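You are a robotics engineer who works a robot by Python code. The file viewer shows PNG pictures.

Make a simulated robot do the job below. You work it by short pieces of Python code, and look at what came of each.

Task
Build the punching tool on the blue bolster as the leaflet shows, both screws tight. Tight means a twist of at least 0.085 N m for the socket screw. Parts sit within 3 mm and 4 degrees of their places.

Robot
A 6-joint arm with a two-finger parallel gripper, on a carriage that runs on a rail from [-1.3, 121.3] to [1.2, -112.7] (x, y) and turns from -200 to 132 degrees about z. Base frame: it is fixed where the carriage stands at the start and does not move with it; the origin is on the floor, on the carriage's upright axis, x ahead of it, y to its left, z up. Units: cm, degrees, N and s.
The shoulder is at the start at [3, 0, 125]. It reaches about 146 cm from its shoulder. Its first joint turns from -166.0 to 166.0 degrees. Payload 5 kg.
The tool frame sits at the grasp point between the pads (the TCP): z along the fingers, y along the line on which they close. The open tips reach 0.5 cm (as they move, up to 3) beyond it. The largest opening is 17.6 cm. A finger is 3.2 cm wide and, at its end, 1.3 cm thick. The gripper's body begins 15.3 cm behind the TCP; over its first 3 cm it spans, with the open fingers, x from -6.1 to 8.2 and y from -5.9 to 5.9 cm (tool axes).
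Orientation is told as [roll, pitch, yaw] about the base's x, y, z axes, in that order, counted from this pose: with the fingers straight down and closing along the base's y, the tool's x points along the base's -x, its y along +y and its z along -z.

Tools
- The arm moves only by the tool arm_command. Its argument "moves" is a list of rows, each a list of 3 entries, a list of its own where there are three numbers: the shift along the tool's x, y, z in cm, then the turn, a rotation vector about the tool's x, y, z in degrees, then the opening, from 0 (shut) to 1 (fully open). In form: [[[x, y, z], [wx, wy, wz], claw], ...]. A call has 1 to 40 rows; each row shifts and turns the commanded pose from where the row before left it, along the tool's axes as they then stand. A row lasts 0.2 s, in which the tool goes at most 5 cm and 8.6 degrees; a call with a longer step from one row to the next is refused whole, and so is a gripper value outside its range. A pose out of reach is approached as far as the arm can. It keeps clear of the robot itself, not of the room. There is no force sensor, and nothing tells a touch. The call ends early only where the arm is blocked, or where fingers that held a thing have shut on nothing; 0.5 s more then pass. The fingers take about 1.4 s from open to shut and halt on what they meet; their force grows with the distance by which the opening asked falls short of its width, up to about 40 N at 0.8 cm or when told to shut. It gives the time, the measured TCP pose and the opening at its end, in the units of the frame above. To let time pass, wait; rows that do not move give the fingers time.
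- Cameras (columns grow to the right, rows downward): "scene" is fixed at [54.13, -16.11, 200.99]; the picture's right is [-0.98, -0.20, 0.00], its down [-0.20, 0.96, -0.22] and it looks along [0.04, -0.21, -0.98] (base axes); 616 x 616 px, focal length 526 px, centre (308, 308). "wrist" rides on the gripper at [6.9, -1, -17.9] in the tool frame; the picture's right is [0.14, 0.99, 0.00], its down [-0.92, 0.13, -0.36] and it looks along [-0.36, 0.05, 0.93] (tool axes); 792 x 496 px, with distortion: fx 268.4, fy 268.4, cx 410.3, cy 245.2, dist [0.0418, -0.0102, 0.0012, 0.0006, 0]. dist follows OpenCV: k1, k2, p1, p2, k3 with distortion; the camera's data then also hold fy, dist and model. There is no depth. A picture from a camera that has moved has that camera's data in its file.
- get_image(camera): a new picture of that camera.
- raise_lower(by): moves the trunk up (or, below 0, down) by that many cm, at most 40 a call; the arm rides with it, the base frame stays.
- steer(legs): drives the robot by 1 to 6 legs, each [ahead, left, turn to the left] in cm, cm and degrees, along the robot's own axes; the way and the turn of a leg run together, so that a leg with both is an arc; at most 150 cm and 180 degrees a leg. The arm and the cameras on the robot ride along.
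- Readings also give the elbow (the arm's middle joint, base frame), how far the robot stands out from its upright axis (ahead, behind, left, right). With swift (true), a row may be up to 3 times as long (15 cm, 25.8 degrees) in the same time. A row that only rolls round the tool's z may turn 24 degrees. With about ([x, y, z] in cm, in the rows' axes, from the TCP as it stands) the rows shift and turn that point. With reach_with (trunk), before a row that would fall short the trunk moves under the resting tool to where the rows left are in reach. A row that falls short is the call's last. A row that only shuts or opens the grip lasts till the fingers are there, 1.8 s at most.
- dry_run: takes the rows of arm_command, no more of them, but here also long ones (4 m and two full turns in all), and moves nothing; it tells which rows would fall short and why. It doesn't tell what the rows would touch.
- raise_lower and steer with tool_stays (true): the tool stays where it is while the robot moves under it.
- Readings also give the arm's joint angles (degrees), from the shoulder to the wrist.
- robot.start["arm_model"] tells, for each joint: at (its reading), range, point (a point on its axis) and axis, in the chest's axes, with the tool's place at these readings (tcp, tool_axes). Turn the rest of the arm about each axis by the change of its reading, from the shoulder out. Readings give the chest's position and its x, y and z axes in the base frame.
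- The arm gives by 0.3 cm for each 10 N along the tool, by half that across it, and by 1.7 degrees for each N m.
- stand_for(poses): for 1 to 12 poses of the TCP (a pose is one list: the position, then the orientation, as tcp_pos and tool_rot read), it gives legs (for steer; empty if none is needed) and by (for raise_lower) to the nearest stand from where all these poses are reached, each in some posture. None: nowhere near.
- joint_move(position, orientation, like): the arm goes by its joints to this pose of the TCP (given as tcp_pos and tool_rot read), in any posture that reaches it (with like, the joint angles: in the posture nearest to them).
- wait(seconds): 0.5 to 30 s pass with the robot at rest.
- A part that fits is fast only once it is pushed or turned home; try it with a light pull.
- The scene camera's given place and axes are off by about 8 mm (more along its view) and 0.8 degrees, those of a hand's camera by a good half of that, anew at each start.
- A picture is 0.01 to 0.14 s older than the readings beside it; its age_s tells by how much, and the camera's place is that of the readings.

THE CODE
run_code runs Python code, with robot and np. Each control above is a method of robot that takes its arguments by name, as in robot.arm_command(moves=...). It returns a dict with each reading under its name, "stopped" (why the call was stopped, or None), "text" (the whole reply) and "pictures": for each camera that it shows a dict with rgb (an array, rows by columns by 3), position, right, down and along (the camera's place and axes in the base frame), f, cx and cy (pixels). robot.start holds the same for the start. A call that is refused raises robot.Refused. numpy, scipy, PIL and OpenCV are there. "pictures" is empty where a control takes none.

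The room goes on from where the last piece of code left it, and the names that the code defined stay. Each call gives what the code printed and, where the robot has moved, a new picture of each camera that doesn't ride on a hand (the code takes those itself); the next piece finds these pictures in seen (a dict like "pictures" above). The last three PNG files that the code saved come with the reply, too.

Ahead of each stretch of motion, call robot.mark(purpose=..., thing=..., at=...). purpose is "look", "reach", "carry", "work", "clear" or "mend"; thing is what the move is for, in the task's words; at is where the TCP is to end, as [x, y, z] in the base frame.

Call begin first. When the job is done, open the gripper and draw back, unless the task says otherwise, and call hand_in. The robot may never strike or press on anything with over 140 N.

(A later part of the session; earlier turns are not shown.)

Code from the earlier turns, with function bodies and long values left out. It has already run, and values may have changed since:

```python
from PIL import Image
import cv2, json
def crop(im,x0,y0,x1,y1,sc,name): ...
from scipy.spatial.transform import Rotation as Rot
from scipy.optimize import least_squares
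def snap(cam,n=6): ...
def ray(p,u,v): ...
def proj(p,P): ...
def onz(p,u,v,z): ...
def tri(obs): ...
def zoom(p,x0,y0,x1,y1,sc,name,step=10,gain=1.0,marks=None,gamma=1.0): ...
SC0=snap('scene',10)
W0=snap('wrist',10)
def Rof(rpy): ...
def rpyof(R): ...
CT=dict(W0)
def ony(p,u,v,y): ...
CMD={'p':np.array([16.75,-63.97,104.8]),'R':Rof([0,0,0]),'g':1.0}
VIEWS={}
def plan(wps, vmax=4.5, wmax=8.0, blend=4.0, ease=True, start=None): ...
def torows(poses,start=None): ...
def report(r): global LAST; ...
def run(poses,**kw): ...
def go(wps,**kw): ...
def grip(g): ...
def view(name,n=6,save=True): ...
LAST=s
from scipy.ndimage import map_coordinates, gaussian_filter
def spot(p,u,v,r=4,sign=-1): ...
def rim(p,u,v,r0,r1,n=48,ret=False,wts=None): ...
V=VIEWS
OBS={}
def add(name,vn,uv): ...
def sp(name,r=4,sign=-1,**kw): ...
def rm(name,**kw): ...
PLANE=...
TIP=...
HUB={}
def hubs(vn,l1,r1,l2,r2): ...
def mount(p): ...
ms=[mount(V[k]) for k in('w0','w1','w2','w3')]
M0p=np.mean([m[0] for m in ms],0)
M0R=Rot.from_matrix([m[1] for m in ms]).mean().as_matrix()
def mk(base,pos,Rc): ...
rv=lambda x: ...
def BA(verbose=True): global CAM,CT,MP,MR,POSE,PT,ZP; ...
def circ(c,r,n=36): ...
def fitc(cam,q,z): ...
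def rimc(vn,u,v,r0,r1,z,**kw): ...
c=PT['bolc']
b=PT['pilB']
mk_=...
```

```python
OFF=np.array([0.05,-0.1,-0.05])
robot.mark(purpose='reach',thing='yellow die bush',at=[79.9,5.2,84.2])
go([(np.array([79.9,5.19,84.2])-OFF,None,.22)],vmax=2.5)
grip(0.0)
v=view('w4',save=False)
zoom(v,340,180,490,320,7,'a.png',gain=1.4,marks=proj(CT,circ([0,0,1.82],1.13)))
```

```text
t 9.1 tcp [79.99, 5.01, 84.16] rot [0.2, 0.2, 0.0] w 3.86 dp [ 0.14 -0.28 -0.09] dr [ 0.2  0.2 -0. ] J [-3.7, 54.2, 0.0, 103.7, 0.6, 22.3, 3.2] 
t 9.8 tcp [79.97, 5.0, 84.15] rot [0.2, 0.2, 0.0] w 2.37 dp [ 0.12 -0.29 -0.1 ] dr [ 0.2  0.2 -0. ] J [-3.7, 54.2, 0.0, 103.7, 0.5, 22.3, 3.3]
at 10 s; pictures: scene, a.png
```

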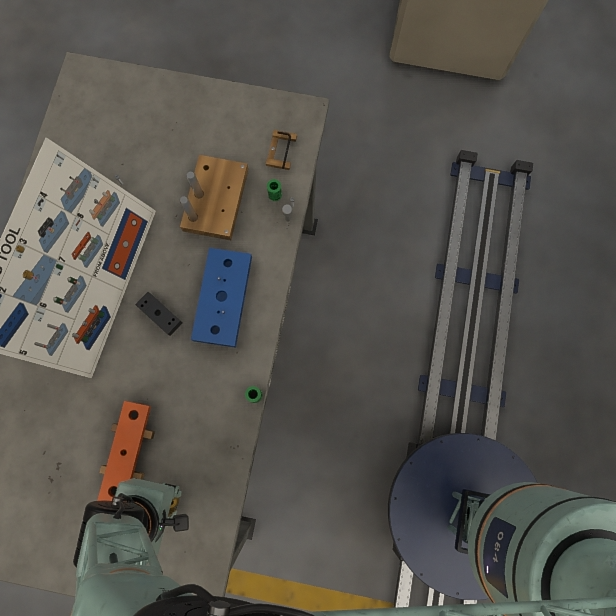

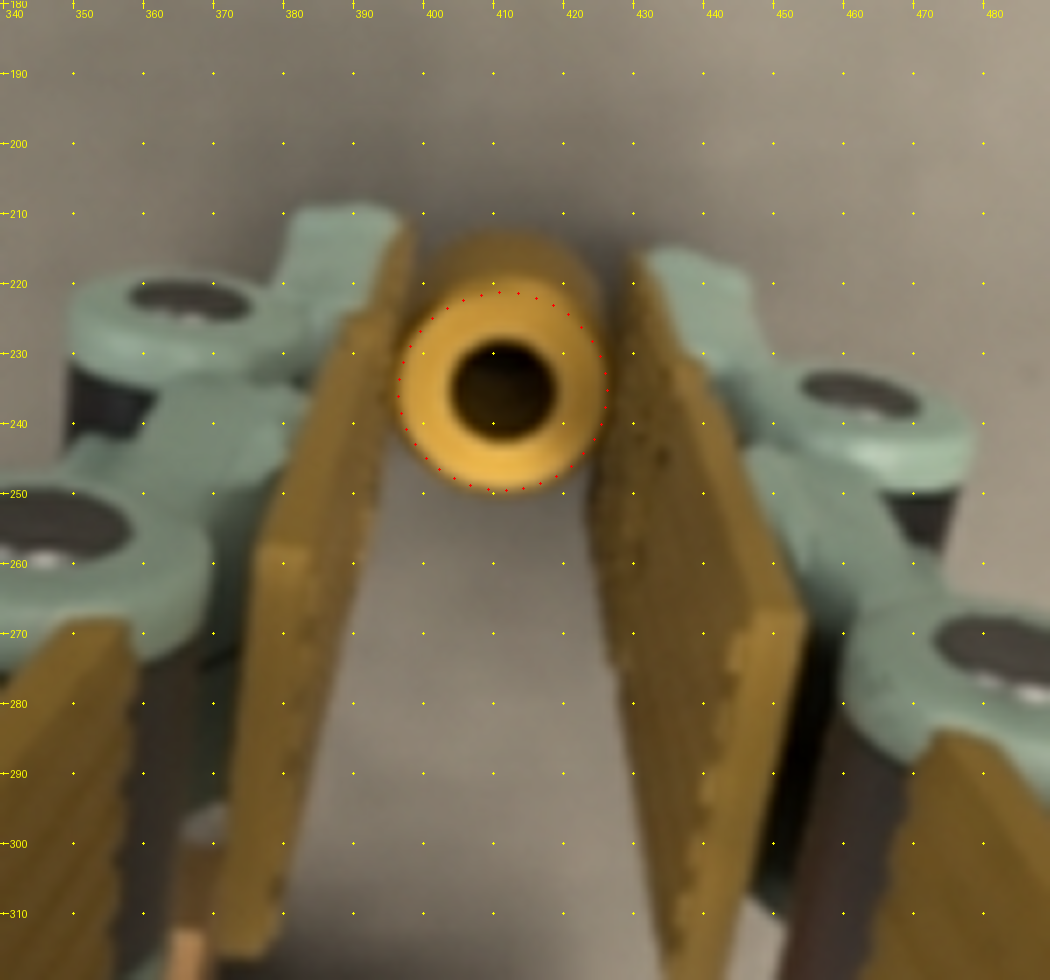

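```python
robot.mark(purpose='carry',thing='yellow die bush',at=[80.1,-40.65,85.4])
go([([79.55,5.29,89.2],None,None)],vmax=3)
c0=np.array(LAST['chest position'])
r=robot.steer(legs=[[0.49,-45.8,0]])
print(r['text'])
CMD['p']=CMD['p']+np.array(r['chest position'])-c0
report(r)
v=view('w5')
```

```text
t 11.2 tcp [79.58, 5.21, 89.18] rot [0.2, 0.2, 0.0] w 2.37 dp [ 0.03 -0.08 -0.02] dr [ 0.2  0.2 -0. ] J [-3.8, 50.2, 0.0, 104.6, 0.5, 25.4, 3.4] 
t: 14.3
tcp_pos: [79.95, -39.94, 89.12]
tool_rot: [-0.2, 0.1, 0.7]
gripper_width: 2.37
joint angles: [-4.0, 50.2, 0.0, 104.7, -0.4, 25.1, 4.3]
elbow: [55.87, -41.91, 162.88]
trunk travel left (down, up): [-21.7, 13.3]
robot x, y, heading: [0.43, -46.31, 0.5]
stands out: [85.7, 24.7, 190.4, 89.6]
chest position: [0.57, -46.01, 125.0]
chest axes: [[0.9999, 0.0128, -0.0001], [-0.0128, 0.9999, 0.0], [0.0001, 0.0, 1.0]]
t 14.3 tcp [79.95, -39.94, 89.12] rot [-0.2, 0.1, 0.7] w 2.37 dp [-0.17  0.77  0.02] dr [-0.2  0.1  0.7] J [-4.0, 50.2, 0.0, 104.7, -0.4, 25.1, 4.3]
at 14 s; pictures: scene, w5.png
```

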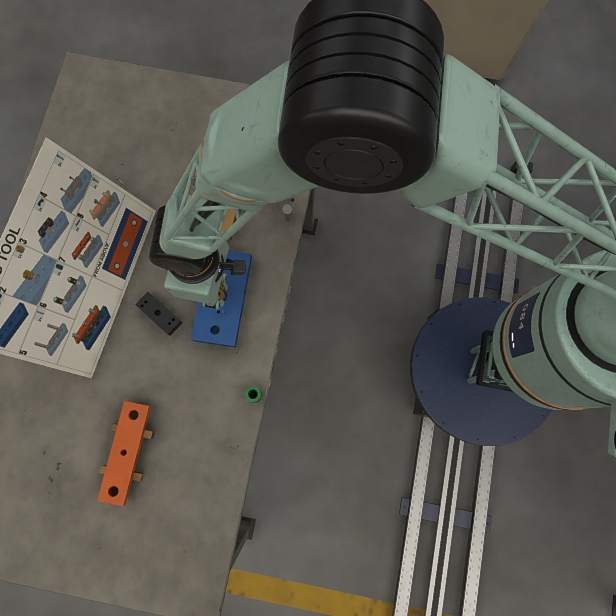

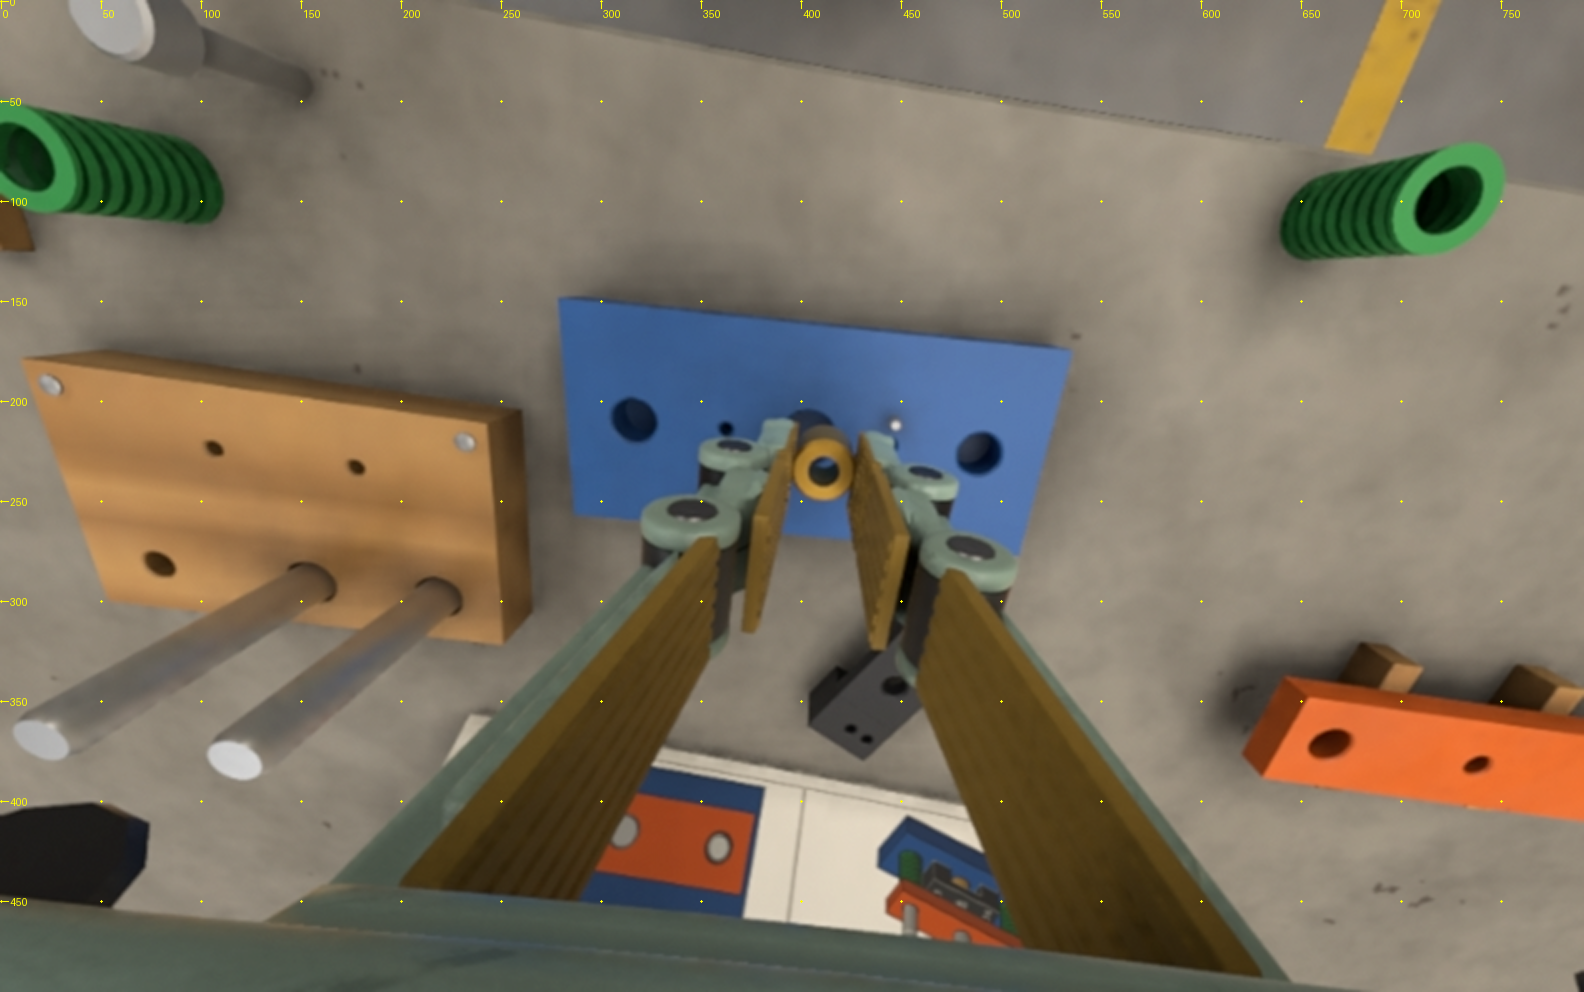

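```python
CMD['p']=np.array([80.03,-39.70,89.2]);CMD['R']=Rof([0,0,0.733])
from scipy.ndimage import spline_filter
def coef(p):
    if '_c' not in p:p['_c']=[spline_filter(p['rgb'][...,c].astype(float),3) for c in range(3)]
    return p['_c']
def samp(p,xy): return np.stack([map_coordinates(c,[xy[...,1],xy[...,0]],order=3,prefilter=False,mode='nearest') for c in coef(p)],-1)
def onzs(cam,q,z):
    q=np.asarray(q,float)
    if 'dist' in cam:
        K=np.array([[cam['f'],0,cam['cx']],[0,cam['fy'],cam['cy']],[0,0,1]]);xy=cv2.undistortPointsIter(q[:,None],K,np.array(cam['dist']),None,None,(3,100,1e-10))[:,0]
    else: xy=(q-[cam['cx'],cam['cy']])/cam['f']
    d=xy[:,:1]*cam['right']+xy[:,1:]*cam['down']+cam['along'];return cam['position']+d*((z-cam['position'][2])/d[:,2:])
def mcirc(p,cam,c,r,srch=3.0,sign=1,arc=None,free=True,wts=(1,1,1),minin=0.0):
    # sign +1: dark inside
    c=np.array(c,float);r0=r
    for it,sr in enumerate((srch,max(1.2,srch/2),1.2)):
        a=np.linspace(0,2*np.pi,40,endpoint=False) if arc is None else np.radians(np.linspace(*arc,30))
        e=np.stack([np.cos(a),np.sin(a),0*a],1);q=proj(cam,c+r*e);t=proj(cam,c+r*e+.01*np.cross([0,0,1],e))-q
        n=np.stack([t[:,1],-t[:,0]],1);n/=np.linalg.norm(n,axis=1)[:,None];n*=np.sign(((q-proj(cam,c))*n).sum(1))[:,None]
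        H,Wd=p['rgb'].shape[:2]
        if (q.min(0)<1).any() or q[:,0].max()>Wd-2 or q[:,1].max()>H-2:return None
        rr=np.arange(-sr-.5,sr+.51,.1);xy=q[:,None]+n[:,None]*rr[None,:,None];pr=samp(p,xy)
        df=pr[:,10:]-pr[:,:-10];g=sign*(df@np.array(wts))/3 if sign else np.linalg.norm(df,axis=2)
        k=g.argmax(1);ed=xy[np.arange(len(k)),k+5];ok=(k>0)&(k<g.shape[1]-1)&(g.max(1)>2.5)
        if ok.sum()<10:return None
        P=onzs(cam,ed[ok],c[2])[:,:2];px=np.linalg.norm(c-cam['position'])/cam['f']
        s_=least_squares(lambda x:np.r_[np.linalg.norm(P-x[:2],axis=1)-(x[2] if free else r0),(x[2]-r0)*.3],np.r_[c[:2],r],loss='cauchy',f_scale=.3*px)
        c[:2]=s_.x[:2];r=s_.x[2]
    return c,r,(np.abs(s_.fun[:-1])<.5*px).sum()/len(a)
def camof(q,Q,p=None): return mk(p or W0,q+Q@MP,Q@MR)
RAD={'tapA':.29,'tapB':.29,'bolc':1.26,'pilA':1.0,'pilB':1.0,'s1':.28,'s2':.28,'s3':.28,'s4':.28,'sc':.59,'topA':1.03,'topB':1.03,'topC':.59,'spr1':1.02,'spr2':1.02}
SPOT={'a1':(.5,-1),'a2':(.36,-1),'a3':(.36,-1),'a4':(.4,-1),'a5':(.45,-1),'a6':(.45,-1),'a7':(.55,-1),'a8':(.6,-1),'a9':(1.,-1),'a10':(.9,-1),'wscrew':(.75,1),'wscrew2':(.75,1),'rackscrew':(.6,1),'spot0':(.5,-1)}
GONE={'bush'}
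def measure(p,cam,k,srch=3.0):
    X=PT[k]
    if (X-cam['position'])@cam['along']<0.4*np.linalg.norm(X-cam['position']):return None
    uv=proj(cam,X);H,Wd=p['rgb'].shape[:2]
    if not(12<uv[0]<Wd-12 and 12<uv[1]<H-12):return None
    if k in RAD:
        m=mcirc(p,cam,X,RAD[k],srch=min(srch,RAD[k]*cam['f']/np.linalg.norm(X-cam['position'])))
        if m is None or m[2]<.8 or abs(m[1]-RAD[k])>.07:return None
        return proj(cam,m[0])
    r,sg=SPOT[k];r=int(np.clip(round(r*cam['f']/((X-cam['position'])@cam['along'])),3,9))
    try:
        pp=p if sg<0 else {'rgb':p['rgb'][...,2:]}
        with np.errstate(all='ignore'):u=spot(pp,*uv,r=r,sign=sg)
    except Exception:return None
    if not np.isfinite(u).all() or np.linalg.norm(u-uv)>srch:return None
    a=np.linspace(0,6.28,16);ring=samp(p,u+(r+1.5)*np.stack([np.cos(a),np.sin(a)],1))[:,2];ce=samp(p,u[None])[0,2]
    con=sg*(ce-np.median(ring))
    if con<6 or np.ptp(ring)>con*.9:return None
    return u
def locate(vn,addobs=True):
    p=V[vn];q0,Q0=p['read'];x=np.zeros(6)
    for sr in(3.5,1.5):
        cam=camof(q0+x[:3],rv(x[3:])@Q0)
        ob={k:measure(p,cam,k,sr) for k in list(RAD)+list(SPOT) if k in PT and k not in GONE};ob={k:u for k,u in ob.items() if u is not None}
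        if not ob:print('no features');break
        X=np.array([PT[k] for k in ob]);U=np.array(list(ob.values()))
        x=least_squares(lambda x:np.r_[((proj(camof(q0+x[:3],rv(x[3:])@Q0),X)-U)/.2).ravel(),x/[.07,.07,.07,.1,.1,.1]],x,loss='soft_l1',f_scale=1.5).x
    q,Q=q0+x[:3],rv(x[3:])@Q0;POSE[vn]=(q,Q);CAM[vn]=cam=camof(q,Q,p)
    res={k:round(float(np.linalg.norm(proj(cam,PT[k])-u)),1) for k,u in ob.items()}
    print(vn,'pose',q.round(2),rpyof(Q).round(2),'-read',x.round(2),'-cmd',(q-p['cmd'][0]).round(2),'n',len(res),'bad',{k:e for k,e in res.items() if e>.5})
    if addobs:
        for k,u in ob.items():
            if res[k]<.9:add(k,vn,u)
    return q,Q
locate('w5')
def newf(k,vn,uv,pl,rad=None,sp_=None):
    PT[k]=onz(CAM[vn],*uv,ZP[pl]);PLANE[k]=pl
    if rad:RAD[k]=rad
    else:SPOT[k]=sp_
    u=measure(V[vn],CAM[vn],k)
    if u is None:print('fail',k,mcirc(V[vn],CAM[vn],PT[k],rad) if rad else '');PT.pop(k);return
    add(k,vn,u);PT[k]=onz(CAM[vn],*u,ZP[pl])
newf('h1','w5',(106.5,224),'W',rad=.36);newf('h2','w5',(178,233.5),'W',rad=.36);newf('h3','w5',(79.5,282),'W',rad=.68)
newf('b1','w5',(178.5,184),'T',sp_=(.4,-1));newf('b2','w5',(179.5,42),'T',sp_=(.35,-1));newf('b3','w5',(163,412),'T',sp_=(.6,-1))
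for vn in('w1','w2','w3','w4','w5'):locate(vn)
BA(False);print({k:PT[k] for k in('bolc','pilA','pilB','tapA','tapB')})
print(POSE['w5'][0],rpyof(POSE['w5'][1]),POSE['w4'][0])
print('bush in hand',mcirc(V['w5'],CT,[0,0,POSE['w4'][0][2]-PT['bush'][2]],.57),mcirc(V['w4'],CT,[0,0,POSE['w4'][0][2]-PT['bush'][2]],.57))
```

```text
w5 pose [ 80.   -39.91  89.1 ] [-0.14  0.01  0.64] -read [ 0.05  0.03 -0.02  0.06 -0.09 -0.06] -cmd [-0.12  0.8  -0.  ] n 15 bad {'tapA': 0.6, 'a10': 0.7, 'wscrew': 0.9}
fail b1 
w1 pose [ 70.17 -40.16 101.84] [-0.23  0.28 -0.12] -read [ 0.05 -0.06  0.01  0.07 -0.02 -0.12] -cmd [ 0.17 -0.16 -0.16] n 24 bad {'h1': 0.7}
w2 pose [ 76.95 -14.18  95.8 ] [-0.38  0.37 -0.21] -read [-0.01  0.04 -0.02 -0.08 -0.03 -0.11] -cmd [-0.05 -0.18 -0.2 ] n 20 bad {}
w3 pose [79.55  5.1  91.45] [-0.05  0.18 -0.02] -read [-0.12  0.03 -0.   -0.05  0.08  0.08] -cmd [ 0.05 -0.1  -0.05] n 16 bad {}
w4 pose [79.95  5.09 84.16] [ 0.24  0.21 -0.03] -read [-0.02  0.09  0.01  0.04  0.01 -0.03] -cmd [ 0.1  -0.2  -0.09] n 9 bad {}
w5 pose [ 80.   -39.91  89.1 ] [-0.14  0.01  0.64] -read [ 0.05  0.03 -0.02  0.06 -0.09 -0.06] -cmd [-0.12  0.8  -0.  ] n 20 bad {'tapA': 0.6, 'a10': 0.7, 'wscrew': 0.9}
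rms 0.46968745979584253 he [-0.359  0.133  0.491  0.497  0.107 -0.261] scn [ 0.613  0.217 -1.4   -0.185  0.034  0.06 ] {'B': np.float64(82.35), 'G': np.float64(85.0), 'O': np.float64(83.49), 'S': np.float64(82.52), 'T': np.float64(79.98), 'W': np.float64(83.16)}
{'bolc': array([ 80.105, -40.674,  82.349]), 'pilA': array([ 80.569, -48.674,  82.349]), 'pilB': array([ 79.641, -32.695,  82.349]), 'tapA': array([ 80.332, -44.484,  82.349]), 'tapB': array([ 79.899, -36.893,  82.349])}
[ 79.999 -39.924  89.127] [-0.169  0.032  0.665] [79.938  5.045 84.154]
bush in hand (array([ 0.043, -0.005,  1.769]), np.float64(0.5842324158040896), np.float64(1.0)) (array([ 0.039, -0.005,  1.769]), np.float64(0.5800925454672813), np.float64(1.0))
at 14 s; pictures: none, as the robot has not moved
```

```python
OFF=np.array([-0.0,-0.18,-0.07])
go([(np.array([80.145,-40.68,86.85])-OFF,[0,0,0.733],None)],vmax=1.5)
v=view('w6',save=False);q,Q=locate('w6')
print('bush bottom',q+Q@[0.04,0,4.17],'hole',PT['bolc'])
zoom(v,300,170,520,290,6,'a.png',gain=1.6,marks=np.vstack([proj(CT,circ([0.04,0,4.1],1.2)),proj(CAM['w6'],circ(PT['bolc'],1.26))]))
```

```text
t 15.6 tcp [80.15, -40.83, 86.78] rot [-0.1, 0.0, 0.7] w 2.37 dp [ 0.01 -0.33 -0.14] dr [-0.1  -0.   -0.03] J [-3.3, 52.0, 0.0, 104.6, -0.3, 23.5, 3.6] 
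w6 pose [ 80.06 -40.88  86.77] [-0.1   0.13  0.64] -read [-0.09 -0.05 -0.01  0.    0.13 -0.06] -cmd [-0.09 -0.38 -0.15] n 16 bad {'wscrew': 0.9}
bush bottom [ 80.01  -40.888  82.601] hole [ 80.105 -40.674  82.349]
at 16 s; pictures: scene, a.png
```

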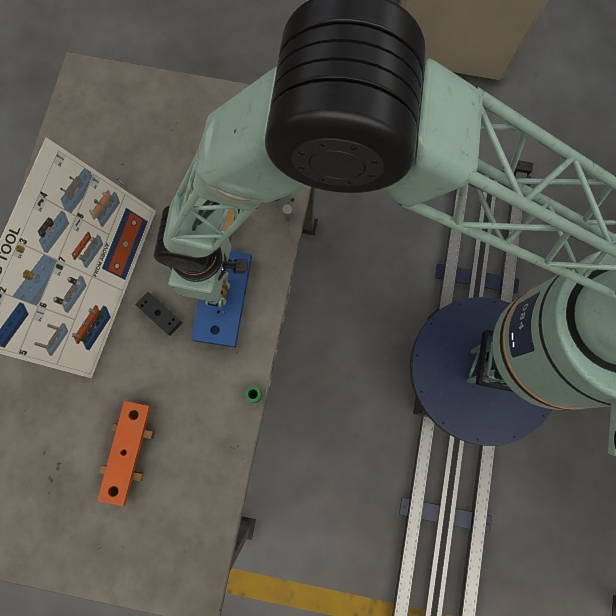

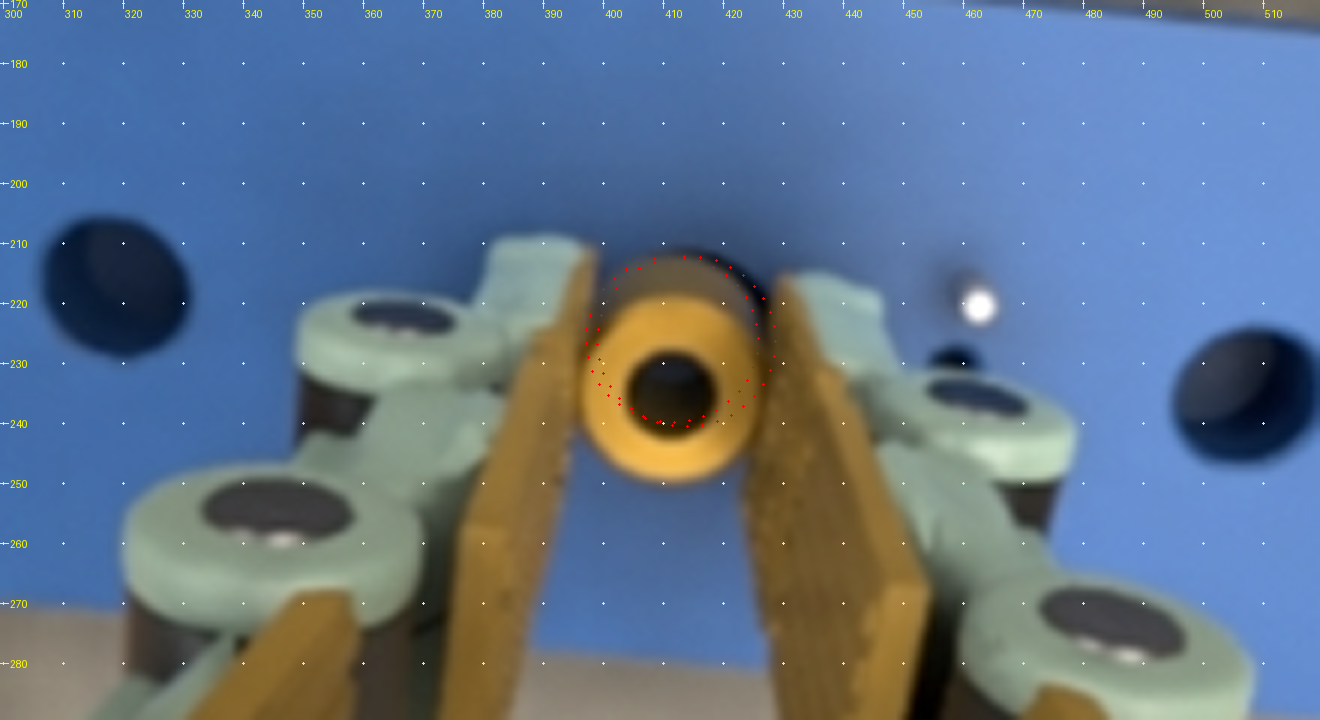

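```python
def nudge(d,rot=None,**kw): return go([(CMD['p']+np.array(d),None if rot is None else rv(rot)@CMD['R'],None)],**kw)
nudge([0.09,0.2,-0.15])
v=view('w7',save=False);q,Q=locate('w7')
print('bush bottom',q+Q@[0.04,0,4.17],'hole',PT['bolc'])
```

```text
t 16.1 tcp [80.2, -40.46, 86.59] rot [-0.2, 0.1, 0.7] w 2.37 dp [-0.03 -0.16 -0.18] dr [-0.2   0.1  -0.03] J [-3.5, 52.1, 0.0, 104.3, -0.5, 23.6, 4.0] 
w7 pose [ 80.14 -40.58  86.65] [-0.19  0.14  0.62] -read [-0.06 -0.12  0.06  0.01  0.04 -0.08] -cmd [-0.1  -0.28 -0.12] n 17 bad {'sc': 0.9, 'wscrew': 0.9}
bush bottom [ 80.089 -40.599  82.478] hole [ 80.105 -40.674  82.349]
at 16 s; pictures: scene
```

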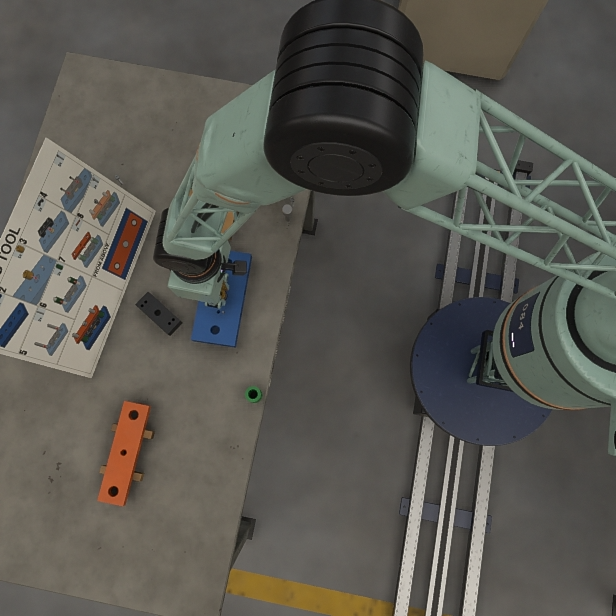

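```python
p0=CMD['p'].copy()
go([(p0+[0.01,-0.05,-0.15],),(p0+[0.01,-0.05,-1.5],)],vmax=0.5,blend=0.1)
v=view('w8',save=False);q,Q=locate('w8')
print('bush bottom',q+Q@[0.04,0,4.17],'hole',PT['bolc'],mcirc(v,CT,[0,0,1.77],.57))
zoom(v,300,170,520,290,6,'a.png',gain=1.6)
```

```text
t 17.4 tcp [80.26, -40.52, 85.46] rot [-0.1, 0.1, 0.7] w 2.37 dp [ 0.02 -0.17  0.19] dr [-0.1   0.1  -0.03] J [-3.4, 53.1, 0.0, 104.2, -0.1, 22.8, 3.5] 
w8 pose [ 80.18 -40.67  85.47] [-0.12  0.11  0.65] -read [-0.08 -0.15  0.01 -0.02  0.01 -0.05] -cmd [-0.06 -0.32  0.2 ] n 15 bad {'sc': 0.8, 'wscrew': 1.0}
bush bottom [ 80.137 -40.675  81.3  ] hole [ 80.105 -40.674  82.349] (array([ 0.037, -0.007,  1.77 ]), np.float64(0.578729694995409), np.float64(1.0))
at 17 s; pictures: scene, a.png
```

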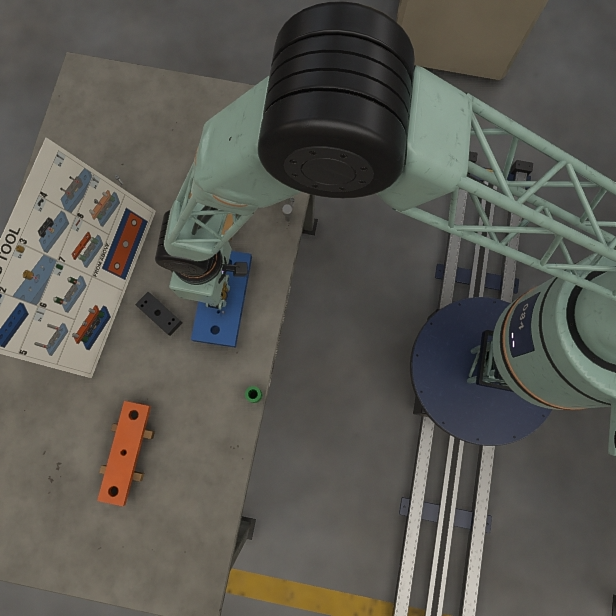

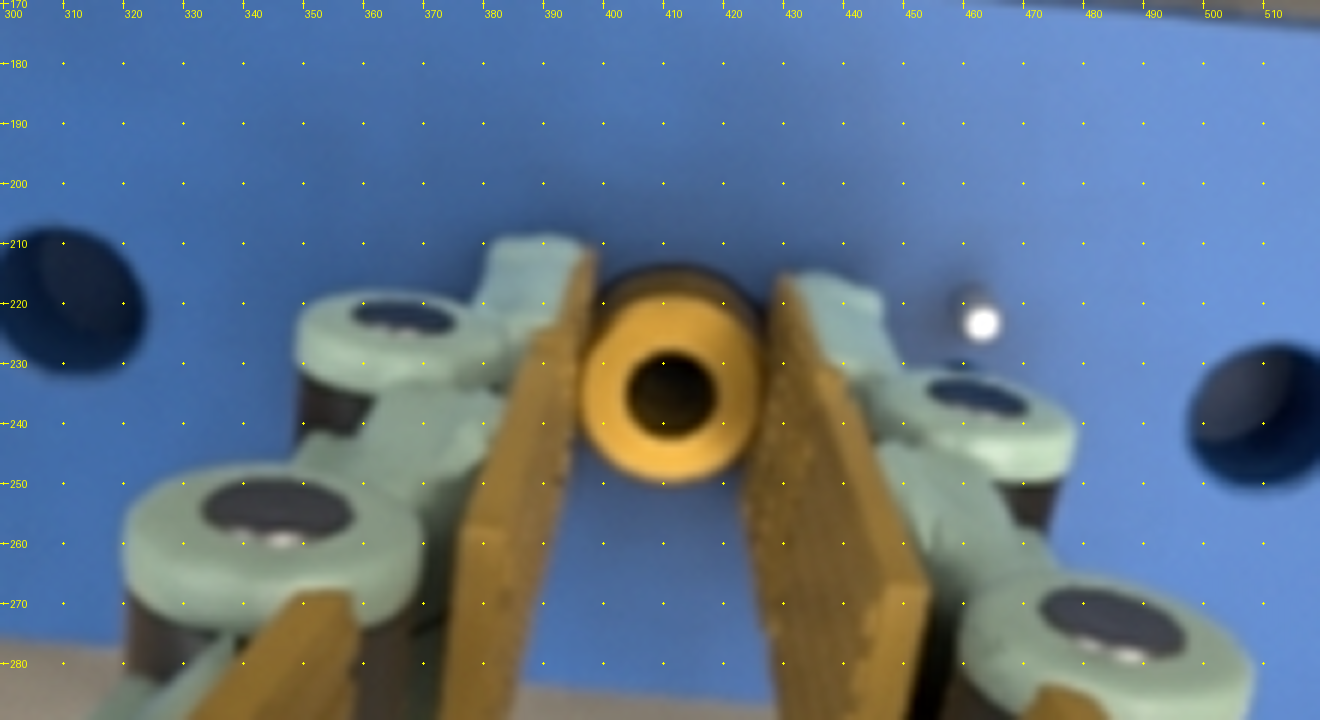

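```python
robot.mark(purpose='work',thing='yellow die bush',at=[80.15,-40.67,85.3])
nudge([0,0,-0.45],vmax=0.4)
v=view('w9',save=False);q,Q=locate('w9')
print('bush bottom',q+Q@[0.04,0,4.17],'hole',PT['bolc'],mcirc(v,CT,[0,0,1.77],.57))
```

```text
t 18.1 tcp [80.26, -40.51, 85.46] rot [-0.1, 0.1, 0.7] w 2.37 dp [ 0.02 -0.16  0.64] dr [-0.1   0.1  -0.03] J [-3.4, 53.2, 0.0, 104.1, -0.2, 22.9, 3.6] 
w9 pose [ 80.19 -40.67  85.47] [-0.08  0.1   0.66] -read [-0.07 -0.16  0.01  0.02  0.   -0.04] -cmd [-0.06 -0.32  0.65] n 15 bad {'sc': 0.8, 'wscrew': 1.0}
bush bottom [ 80.139 -40.673  81.298] hole [ 80.105 -40.674  82.349] (array([ 0.038, -0.007,  1.77 ]), np.float64(0.5789596767016237), np.float64(1.0))
at 18 s; pictures: scene
```

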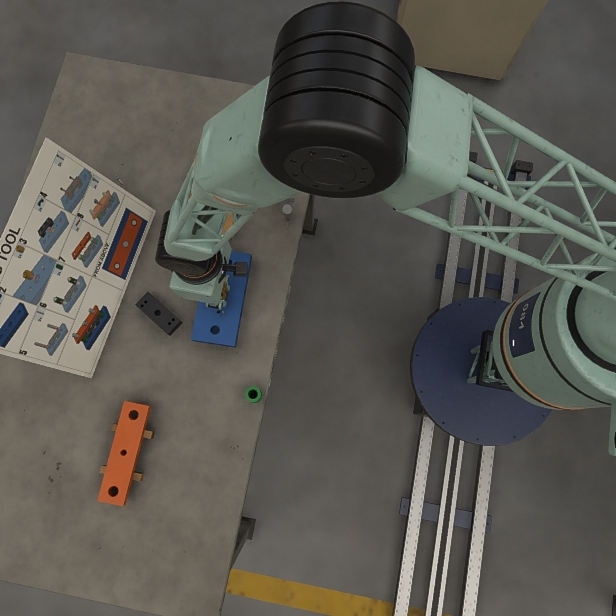

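```python
nudge([0,0,0.77+0.16],vmax=0.5)
v=view('w10',save=False);q,Q=locate('w10',False)
print('bush bottom',q+Q@[0.04,0,4.17],'hole',PT['bolc'],mcirc(v,CT,[0,0,1.77],.57))
```

```text
t 19.3 tcp [80.1, -40.56, 85.62] rot [-0.2, 0.0, 0.7] w 2.37 dp [-0.15 -0.21 -0.13] dr [-0.2  -0.   -0.03] J [-3.5, 52.9, 0.0, 104.3, -0.4, 22.9, 3.9] 
w10 pose [ 80.16 -40.62  85.67] [-0.2   0.11  0.64] -read [ 0.06 -0.06  0.05 -0.    0.11 -0.06] -cmd [-0.09 -0.27 -0.08] n 15 bad {'sc': 0.8, 'wscrew': 1.0}
bush bottom [ 80.11  -40.633  81.496] hole [ 80.105 -40.674  82.349] (array([ 0.037, -0.006,  1.77 ]), np.float64(0.5788976941312207), np.float64(1.0))
at 19 s; pictures: scene
```

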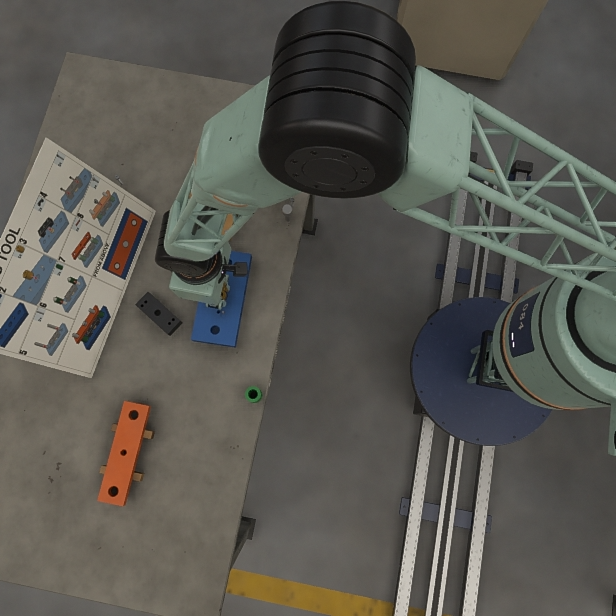

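```python
def floor_depth(vn,k,r,dmax=2.4):
    cam=CAM[vn];c=PT[k];e=c-cam['position'];a0=np.arctan2(e[1],e[0])
    a=a0+np.linspace(-.5,.5,11);E=np.stack([np.cos(a),np.sin(a),0*a],1)*r
    ds=np.arange(-.4,dmax,.02);pr=np.array([samp(V[vn],proj(cam,c+E-[0,0,d])).mean(0)[0] for d in ds]);g=np.gradient(pr)
    i0=np.argmin(g);return round(ds[i0],2),round(ds[np.argmax(g*(ds>.5))],2)
print(floor_depth('w2','bolc',1.26,1.7),floor_depth('w1','bolc',1.26,1.9))
for vn in('w5','w6','w8'):print(floor_depth(vn,'pilA',1.0,2.6),floor_depth(vn,'pilB',1.0,2.6))
```

```text
(np.float64(0.02), np.float64(1.02)) (np.float64(0.0), np.float64(0.92))
(np.float64(0.0), np.float64(1.8)) (np.float64(-0.06), np.float64(1.78))
(np.float64(-0.02), np.float64(1.82)) (np.float64(-0.02), np.float64(1.82))
(np.float64(-0.04), np.float64(1.76)) (np.float64(-0.04), np.float64(1.82))
at 19 s; pictures: none, as the robot has not moved
```

```python
def hold(g,n=1,p=None,R=None): return [((CMD['p'] if p is None else np.array(p,float)).copy(),(CMD['R'] if R is None else R).copy(),g) for i in range(n)]
def endof(ps): return dict(p=ps[-1][0],R=ps[-1][1],g=ps[-1][2])
W=lambda w:w/17.6
robot.mark(purpose='work',thing='yellow die bush',at=[80.15,-40.67,85.45])
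nudge([0,0,-0.4],vmax=0.5)
robot.mark(purpose='clear',thing='yellow die bush',at=[80.15,-40.67,85.45])
grip(W(3.5))
GONE.add('bolc')
a=PT['s1']+PT['s2']-PT['s3']-PT['s4'];b=PT['s1']-PT['s4']
sy=np.degrees(np.arctan2(b[1],b[0]));sc_=np.mean([PT[k] for k in('s1','s2','s3','s4','sc')],0)
b=PT['pilA']-PT['pilB'];BY=np.degrees(np.arctan2(b[1],b[0]));print(sy,sc_,BY)
OFF=np.array([-0.07,-0.29,-0.11])
robot.mark(purpose='reach',thing='black stripper',at=[sc_[0],sc_[1],84.1])
go([(CMD['p']+[0,0,4.5],None,W(4)),(np.r_[sc_[:2],89.5]-OFF,[0,0,sy],W(6)),(np.r_[sc_[:2],86.5]-OFF,None,None)],vmax=3,blend=3)
v=view('w11');q,Q=locate('w11')
```

```text
t 19.8 tcp [80.2, -40.62, 85.38] rot [-0.1, 0.1, 0.7] w 2.37 dp [-0.05 -0.27  0.03] dr [-0.1   0.1  -0.03] J [-3.5, 53.1, 0.0, 104.2, -0.3, 22.8, 3.7] 
t 20.6 tcp [80.21, -40.61, 85.36] rot [-0.1, 0.0, 0.7] w 3.49 dp [-0.04 -0.26  0.01] dr [-0.1  -0.   -0.03] J [-3.5, 53.1, 0.0, 104.2, -0.4, 22.7, 3.9] 
-29.699566646427662 [ 93.381 -33.884  82.515] -86.67958181672107
t 22.9 tcp [93.39, -33.8, 86.42] rot [-0.3, -0.1, -29.9] w 5.89 dp [-0.06 -0.21 -0.19] dr [-0.31  0.06 -0.2 ] J [-7.2, 59.5, 0.0, 82.5, -0.6, 38.2, 38.3] 
w11 pose [ 93.32 -33.75  86.53] [ -0.33  -0.26 -29.99] -read [-0.07  0.05  0.11 -0.11 -0.12 -0.09] -cmd [-0.13 -0.15 -0.08] n 12 bad {'tapA': 0.8, 'pilA': 0.7, 'pilB': 0.6, 'h1': 1.9, 'h2': 2.2, 'wscrew': 0.7}
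at 23 s; pictures: scene, w11.png
```

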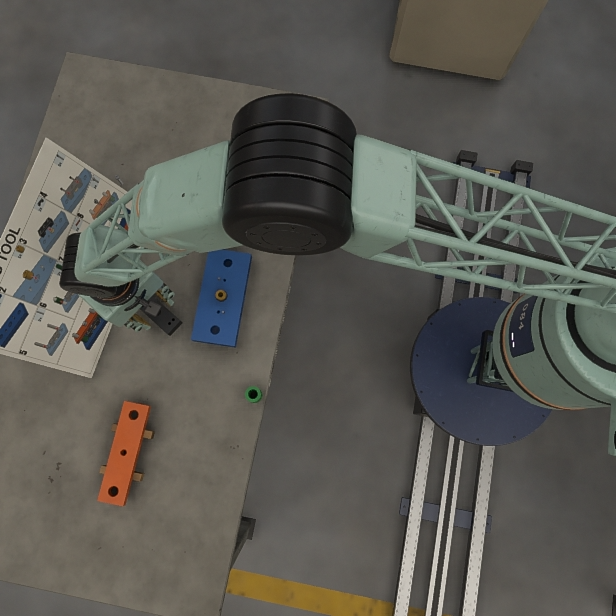

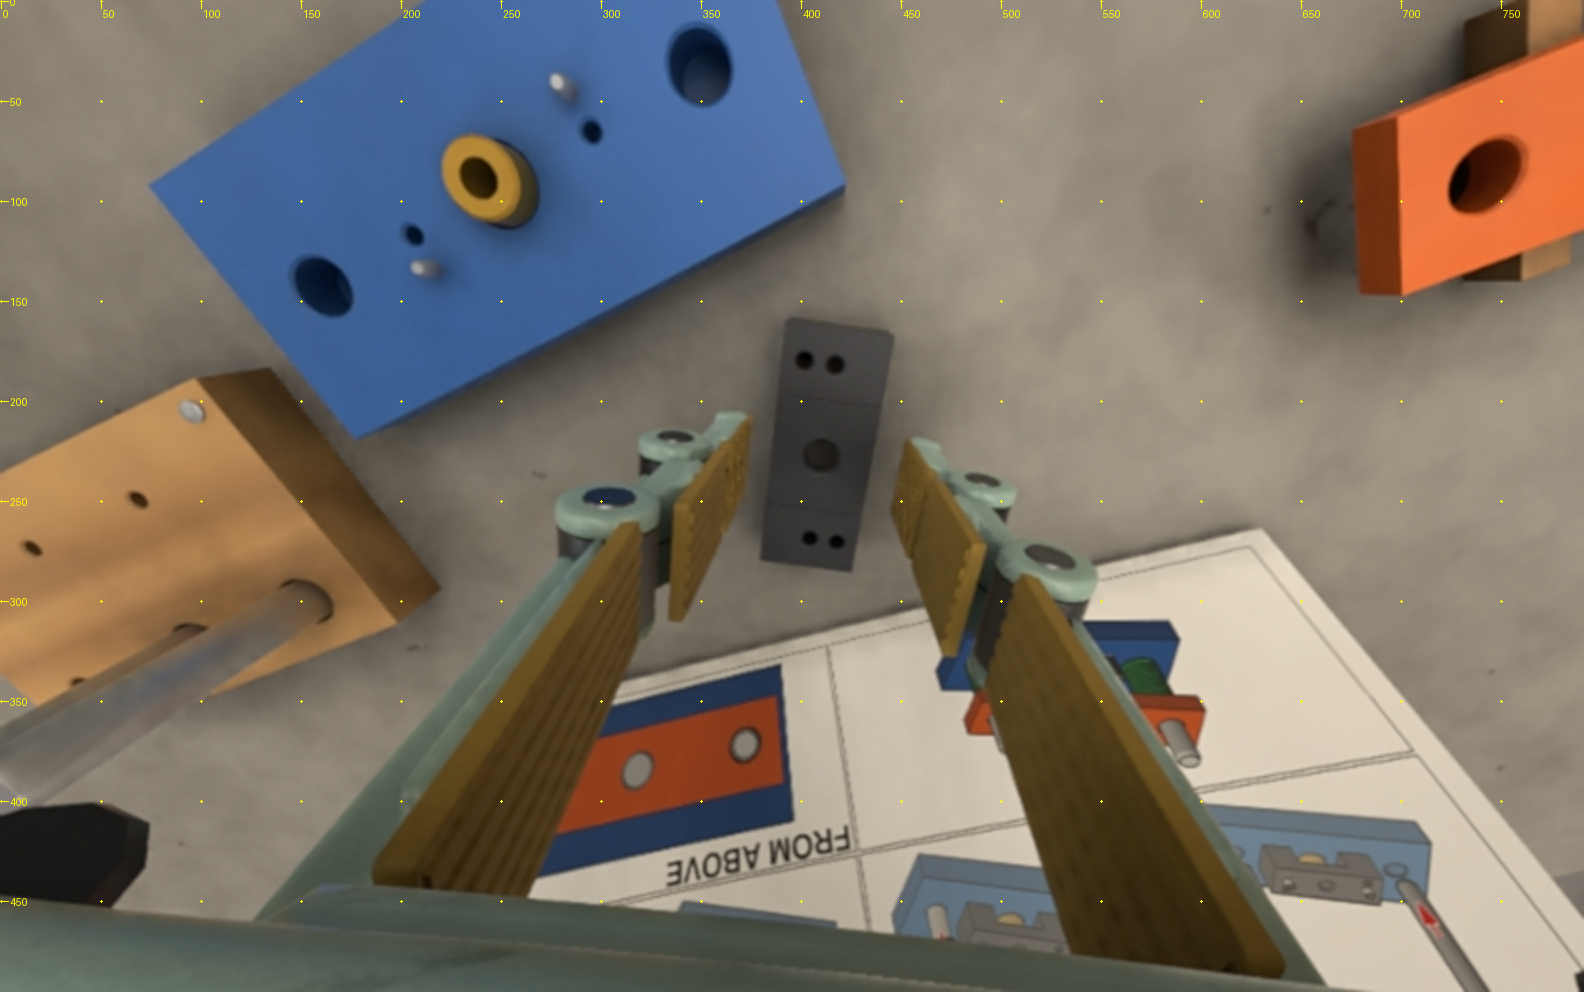

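```python
PLANE['wscrew']=PLANE['wscrew2']='W2'
for k in('h1','h2','tapA','pilA','pilB','wscrew'):
    u=measure(V['w11'],CAM['w11'],k)
    if u is not None:add(k,'w11',u)
BA(False)
for vn in('w1','w2','w3','w4','w5','w6','w8','w11'):locate(vn)
for o in OBS.values():
    for vn in('w7','w9'):o.pop(vn,None)
BA(True)
c=cv2.resize(V['w11']['rgb'][395:496,590:750],None,fx=7,fy=7,interpolation=cv2.INTER_CUBIC)[::-1,::-1];Image.fromarray(c).save('a.png')
c=cv2.resize(V['w3']['rgb'][350:445,45:175],None,fx=8,fy=8,interpolation=cv2.INTER_CUBIC)[::-1,::-1];Image.fromarray(c).save('b.png')
```

```text
rms 0.48022915680825473 he [-0.358  0.125  0.447  0.481  0.146 -0.273] scn [ 0.738  0.348 -1.431 -0.239  0.082  0.078] {'B': np.float64(82.4), 'G': np.float64(85.04), 'O': np.float64(83.54), 'S': np.float64(82.57), 'T': np.float64(80.05), 'W': np.float64(82.95), 'W2': np.float64(83.17)}
w1 pose [ 70.21 -40.11 101.86] [-0.27  0.27 -0.1 ] -read [ 0.09 -0.01  0.03  0.03 -0.03 -0.1 ] -cmd [ 0.21 -0.11 -0.14] n 23 bad {}
w2 pose [ 76.98 -14.17  95.77] [-0.42  0.37 -0.18] -read [ 0.02  0.05 -0.05 -0.12 -0.03 -0.07] -cmd [-0.02 -0.17 -0.23] n 19 bad {}
w3 pose [79.56  5.07 91.42] [-0.1   0.18 -0.01] -read [-0.11  0.   -0.03 -0.1   0.08  0.09] -cmd [ 0.06 -0.13 -0.08] n 16 bad {'sc': 0.8}
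w4 pose [79.95  5.05 84.16] [ 0.2   0.22 -0.01] -read [-0.02  0.05  0.01 -0.    0.02 -0.01] -cmd [ 0.1  -0.24 -0.09] n 9 bad {}
w5 pose [ 80.05 -39.87  89.11] [-0.17  0.01  0.7 ] -read [ 0.1   0.07 -0.01  0.04 -0.09  0.  ] -cmd [-0.07  0.84  0.01] n 20 bad {}
w6 pose [ 80.11 -40.82  86.75] [-0.08  0.12  0.68] -read [-0.04  0.01 -0.03  0.02  0.12 -0.02] -cmd [-0.04 -0.32 -0.17] n 16 bad {}
w8 pose [ 80.23 -40.61  85.45] [-0.09  0.11  0.69] -read [-0.03 -0.09 -0.01  0.01  0.01 -0.01] -cmd [-0.01 -0.26  0.18] n 15 bad {}
w11 pose [ 93.37 -33.71  86.49] [ -0.36  -0.1  -29.88] -read [-0.02  0.09  0.07 -0.05  0.03  0.02] -cmd [-0.08 -0.12 -0.12] n 12 bad {}
rms 0.4811525008062296 he [-0.362  0.129  0.459  0.49   0.146 -0.268] scn [ 0.709  0.29  -1.391 -0.218  0.073  0.072] {'B': np.float64(82.38), 'G': np.float64(85.02), 'O': np.float64(83.52), 'S': np.float64(82.54), 'T': np.float64(80.02), 'W': np.float64(82.92), 'W2': np.float64(83.14)}
he [-0.362  0.129  0.459  0.49   0.146 -0.268]
vw0 [ 0.052 -0.022  0.017  0.025 -0.05  -0.114]
vw1 [ 0.076 -0.036  0.038  0.034 -0.035 -0.108]
vw11 [-0.021  0.06   0.073 -0.034  0.023  0.012]
vw2 [ 0.015  0.031 -0.037 -0.1   -0.024 -0.081]
vw3 [-0.112 -0.003 -0.025 -0.09   0.075  0.085]
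vw4 [-0.018  0.049  0.003  0.006  0.013 -0.017]
vw5 [ 0.087  0.042 -0.012  0.049 -0.082 -0.006]
vw6 [-0.052 -0.026 -0.032  0.032  0.117 -0.026]
vw8 [-0.035 -0.12  -0.014  0.022  0.013 -0.017]
hw [1.619]
hx [1.689 1.705]
tw0 [8.793 0.283]
tw1 [4.387 2.625]
tw3 [2.627 2.821]
hw0 [10.547 -4.196 10.638 -9.202]
hw1 [ 6.141 -1.861  6.245 -6.882]
hw2 [ 5.537 -1.792  5.643 -6.798]
hw3 [ 4.384 -1.669  4.491 -6.7  ]
a1 [68.998 -8.803 80.02 ] {'w1': 0.0, 'w2': 0.0, 'w3': 0.0, 'w4': 0.0}
a2 [69.751 -8.229 80.02 ] {'w1': 0.0, 'w2': 0.0, 'w3': 0.1, 'w4': 0.1}
a3 [70.455 -8.324 80.02 ] {'w1': 0.0, 'w2': 0.1, 'w3': 0.1, 'w5': 0.1, 'w4': 0.1}
a4 [67.334 -6.454 80.02 ] {'w1': 0.0, 'w2': 0.1, 'w3': 0.0, 'sc': 0.1, 'w4': 0.1}
a5 [ 73.997 -28.944  80.02 ] {'w2': 0.1, 'w3': 0.1, 'sc': 0.1, 'w5': 0.1, 'w6': 0.1, 'w8': 0.1}
a6 [74.885 14.495 80.02 ] {'w1': 0.1, 'w2': 0.1, 'w3': 0.0, 'w4': 0.0}
a7 [ 90.068 -46.92   80.02 ] {'w1': 0.0, 'w2': 0.2, 'sc': 0.4, 'w11': 0.0}
a8 [110.182   1.18   80.02 ] {'w2': 0.0, 'w3': 0.0, 'w5': 0.1, 'w6': 0.1}
a9 [106.337   3.218  80.02 ] {'w2': 0.1, 'w3': 0.0, 'w5': 0.0, 'w4': 0.1, 'w6': 0.1, 'w8': 0.0}
a10 [107.008   6.268  80.02 ] {'w2': 0.2, 'w3': 0.1, 'w5': 0.3, 'w4': 0.2, 'w6': 0.0, 'w8': 0.1}
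tapA [ 80.345 -44.455  82.377] {'w1': 0.2, 'w2': 0.1, 'sc': 0.1, 'w5': 0.1, 'w11': 0.1}
tapB [ 79.913 -36.872  82.377] {'w1': 0.1, 'w2': 0.2, 'sc': 0.1, 'w11': 0.0}
wscrew [ 82.553 -55.762  83.143] {'w2': 0.1, 'sc': 0.3, 'w11': 0.2, 'w5': 0.0, 'w6': 0.0, 'w8': 0.0}
rackscrew [ 77.081 -80.348  80.513] {'w0': 0.1, 'w1': 0.0, 'sc': 0.1}
spot0 [ 67.092 -95.348  80.02 ] {'w0': 0.1, 'sc': 0.1}
s1 [ 96.697 -35.75   82.544] {'w1': 0.1, 'w3': 0.2, 'sc': 0.1, 'w5': 0.1, 'w6': 0.1, 'w8': 0.2, 'w11': 0.1}
s2 [ 97.289 -34.702  82.544] {'w1': 0.0, 'w3': 0.2, 'sc': 0.1, 'w5': 0.1, 'w6': 0.1, 'w8': 0.2, 'w11': 0.1}
s3 [ 89.489 -33.038  82.544] {'w1': 0.1, 'w3': 0.1, 'sc': 0.0, 'w2': 0.1, 'w11': 0.1}
s4 [ 90.086 -31.989  82.544] {'w1': 0.1, 'w3': 0.1, 'sc': 0.1}
sc [ 93.35  -33.855  82.544] {'w1': 0.2, 'w3': 0.6, 'sc': 0.3, 'w8': 0.5}
bolc [ 80.123 -40.656  82.377] {'w1': 0.2, 'w2': 0.1, 'sc': 0.1}
pilB [ 79.673 -32.681  82.377] {'w1': 0.1, 'w2': 0.1, 'sc': 0.0, 'w5': 0.2, 'w6': 0.1, 'w8': 0.1, 'w11': 0.3}
pilA [ 80.588 -48.639  82.377] {'w2': 0.1, 'sc': 0.1, 'w5': 0.1, 'w6': 0.0, 'w8': 0.2, 'w11': 0.1}
bush [79.884  5.149 82.419] {'w1': 0.1, 'w2': 0.1, 'w3': 0.1, 'sc': 0.1}
topA [ 92.162 -10.811  83.52 ] {'w2': 0.0, 'w3': 0.1, 'sc': 0.1, 'w5': 0.0, 'w4': 0.1, 'w6': 0.1, 'w8': 0.2, 'w11': 0.0}
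topB [91.992  5.18  83.52 ] {'w1': 0.1, 'w3': 0.1, 'sc': 0.1, 'w4': 0.1}
topC [92.084 -2.819 83.52 ] {'w1': 0.1, 'w2': 0.2, 'sc': 0.1, 'w5': 0.1, 'w6': 0.1}
spr2 [ 67.782 -20.341  85.024] {'w0': 0.3, 'w1': 0.1, 'w2': 0.2, 'sc': 0.1, 'w5': 0.1}
spr1 [ 73.902 -68.59   85.024] {'w1': 0.1, 'sc': 0.2}
wscrew2 [ 82.722 -72.76   83.143] {'w1': 0.2, 'sc': 0.3, 'w5': 0.1}
h1 [ 84.714 -66.85   82.925] {'w5': 0.1, 'w1': 0.1, 'w6': 0.0, 'w8': 0.0, 'w11': 0.1}
h2 [ 84.656 -60.848  82.925] {'w5': 0.1, 'w6': 0.1, 'w8': 0.0, 'w11': 0.0}
h3 [ 91.263 -70.808  82.925] {'w5': 0.0, 'w1': 0.1, 'w6': 0.0, 'w8': 0.0}
b2 [ 69.186 -60.599  80.02 ] {'w5': 0.1, 'w1': 0.1, 'w6': 0.1, 'w8': 0.0}
b3 [112.639 -68.751  80.02 ] {'w5': 0.1, 'w6': 0.1, 'w8': 0.0}
at 23 s; pictures: a.png, b.png
```

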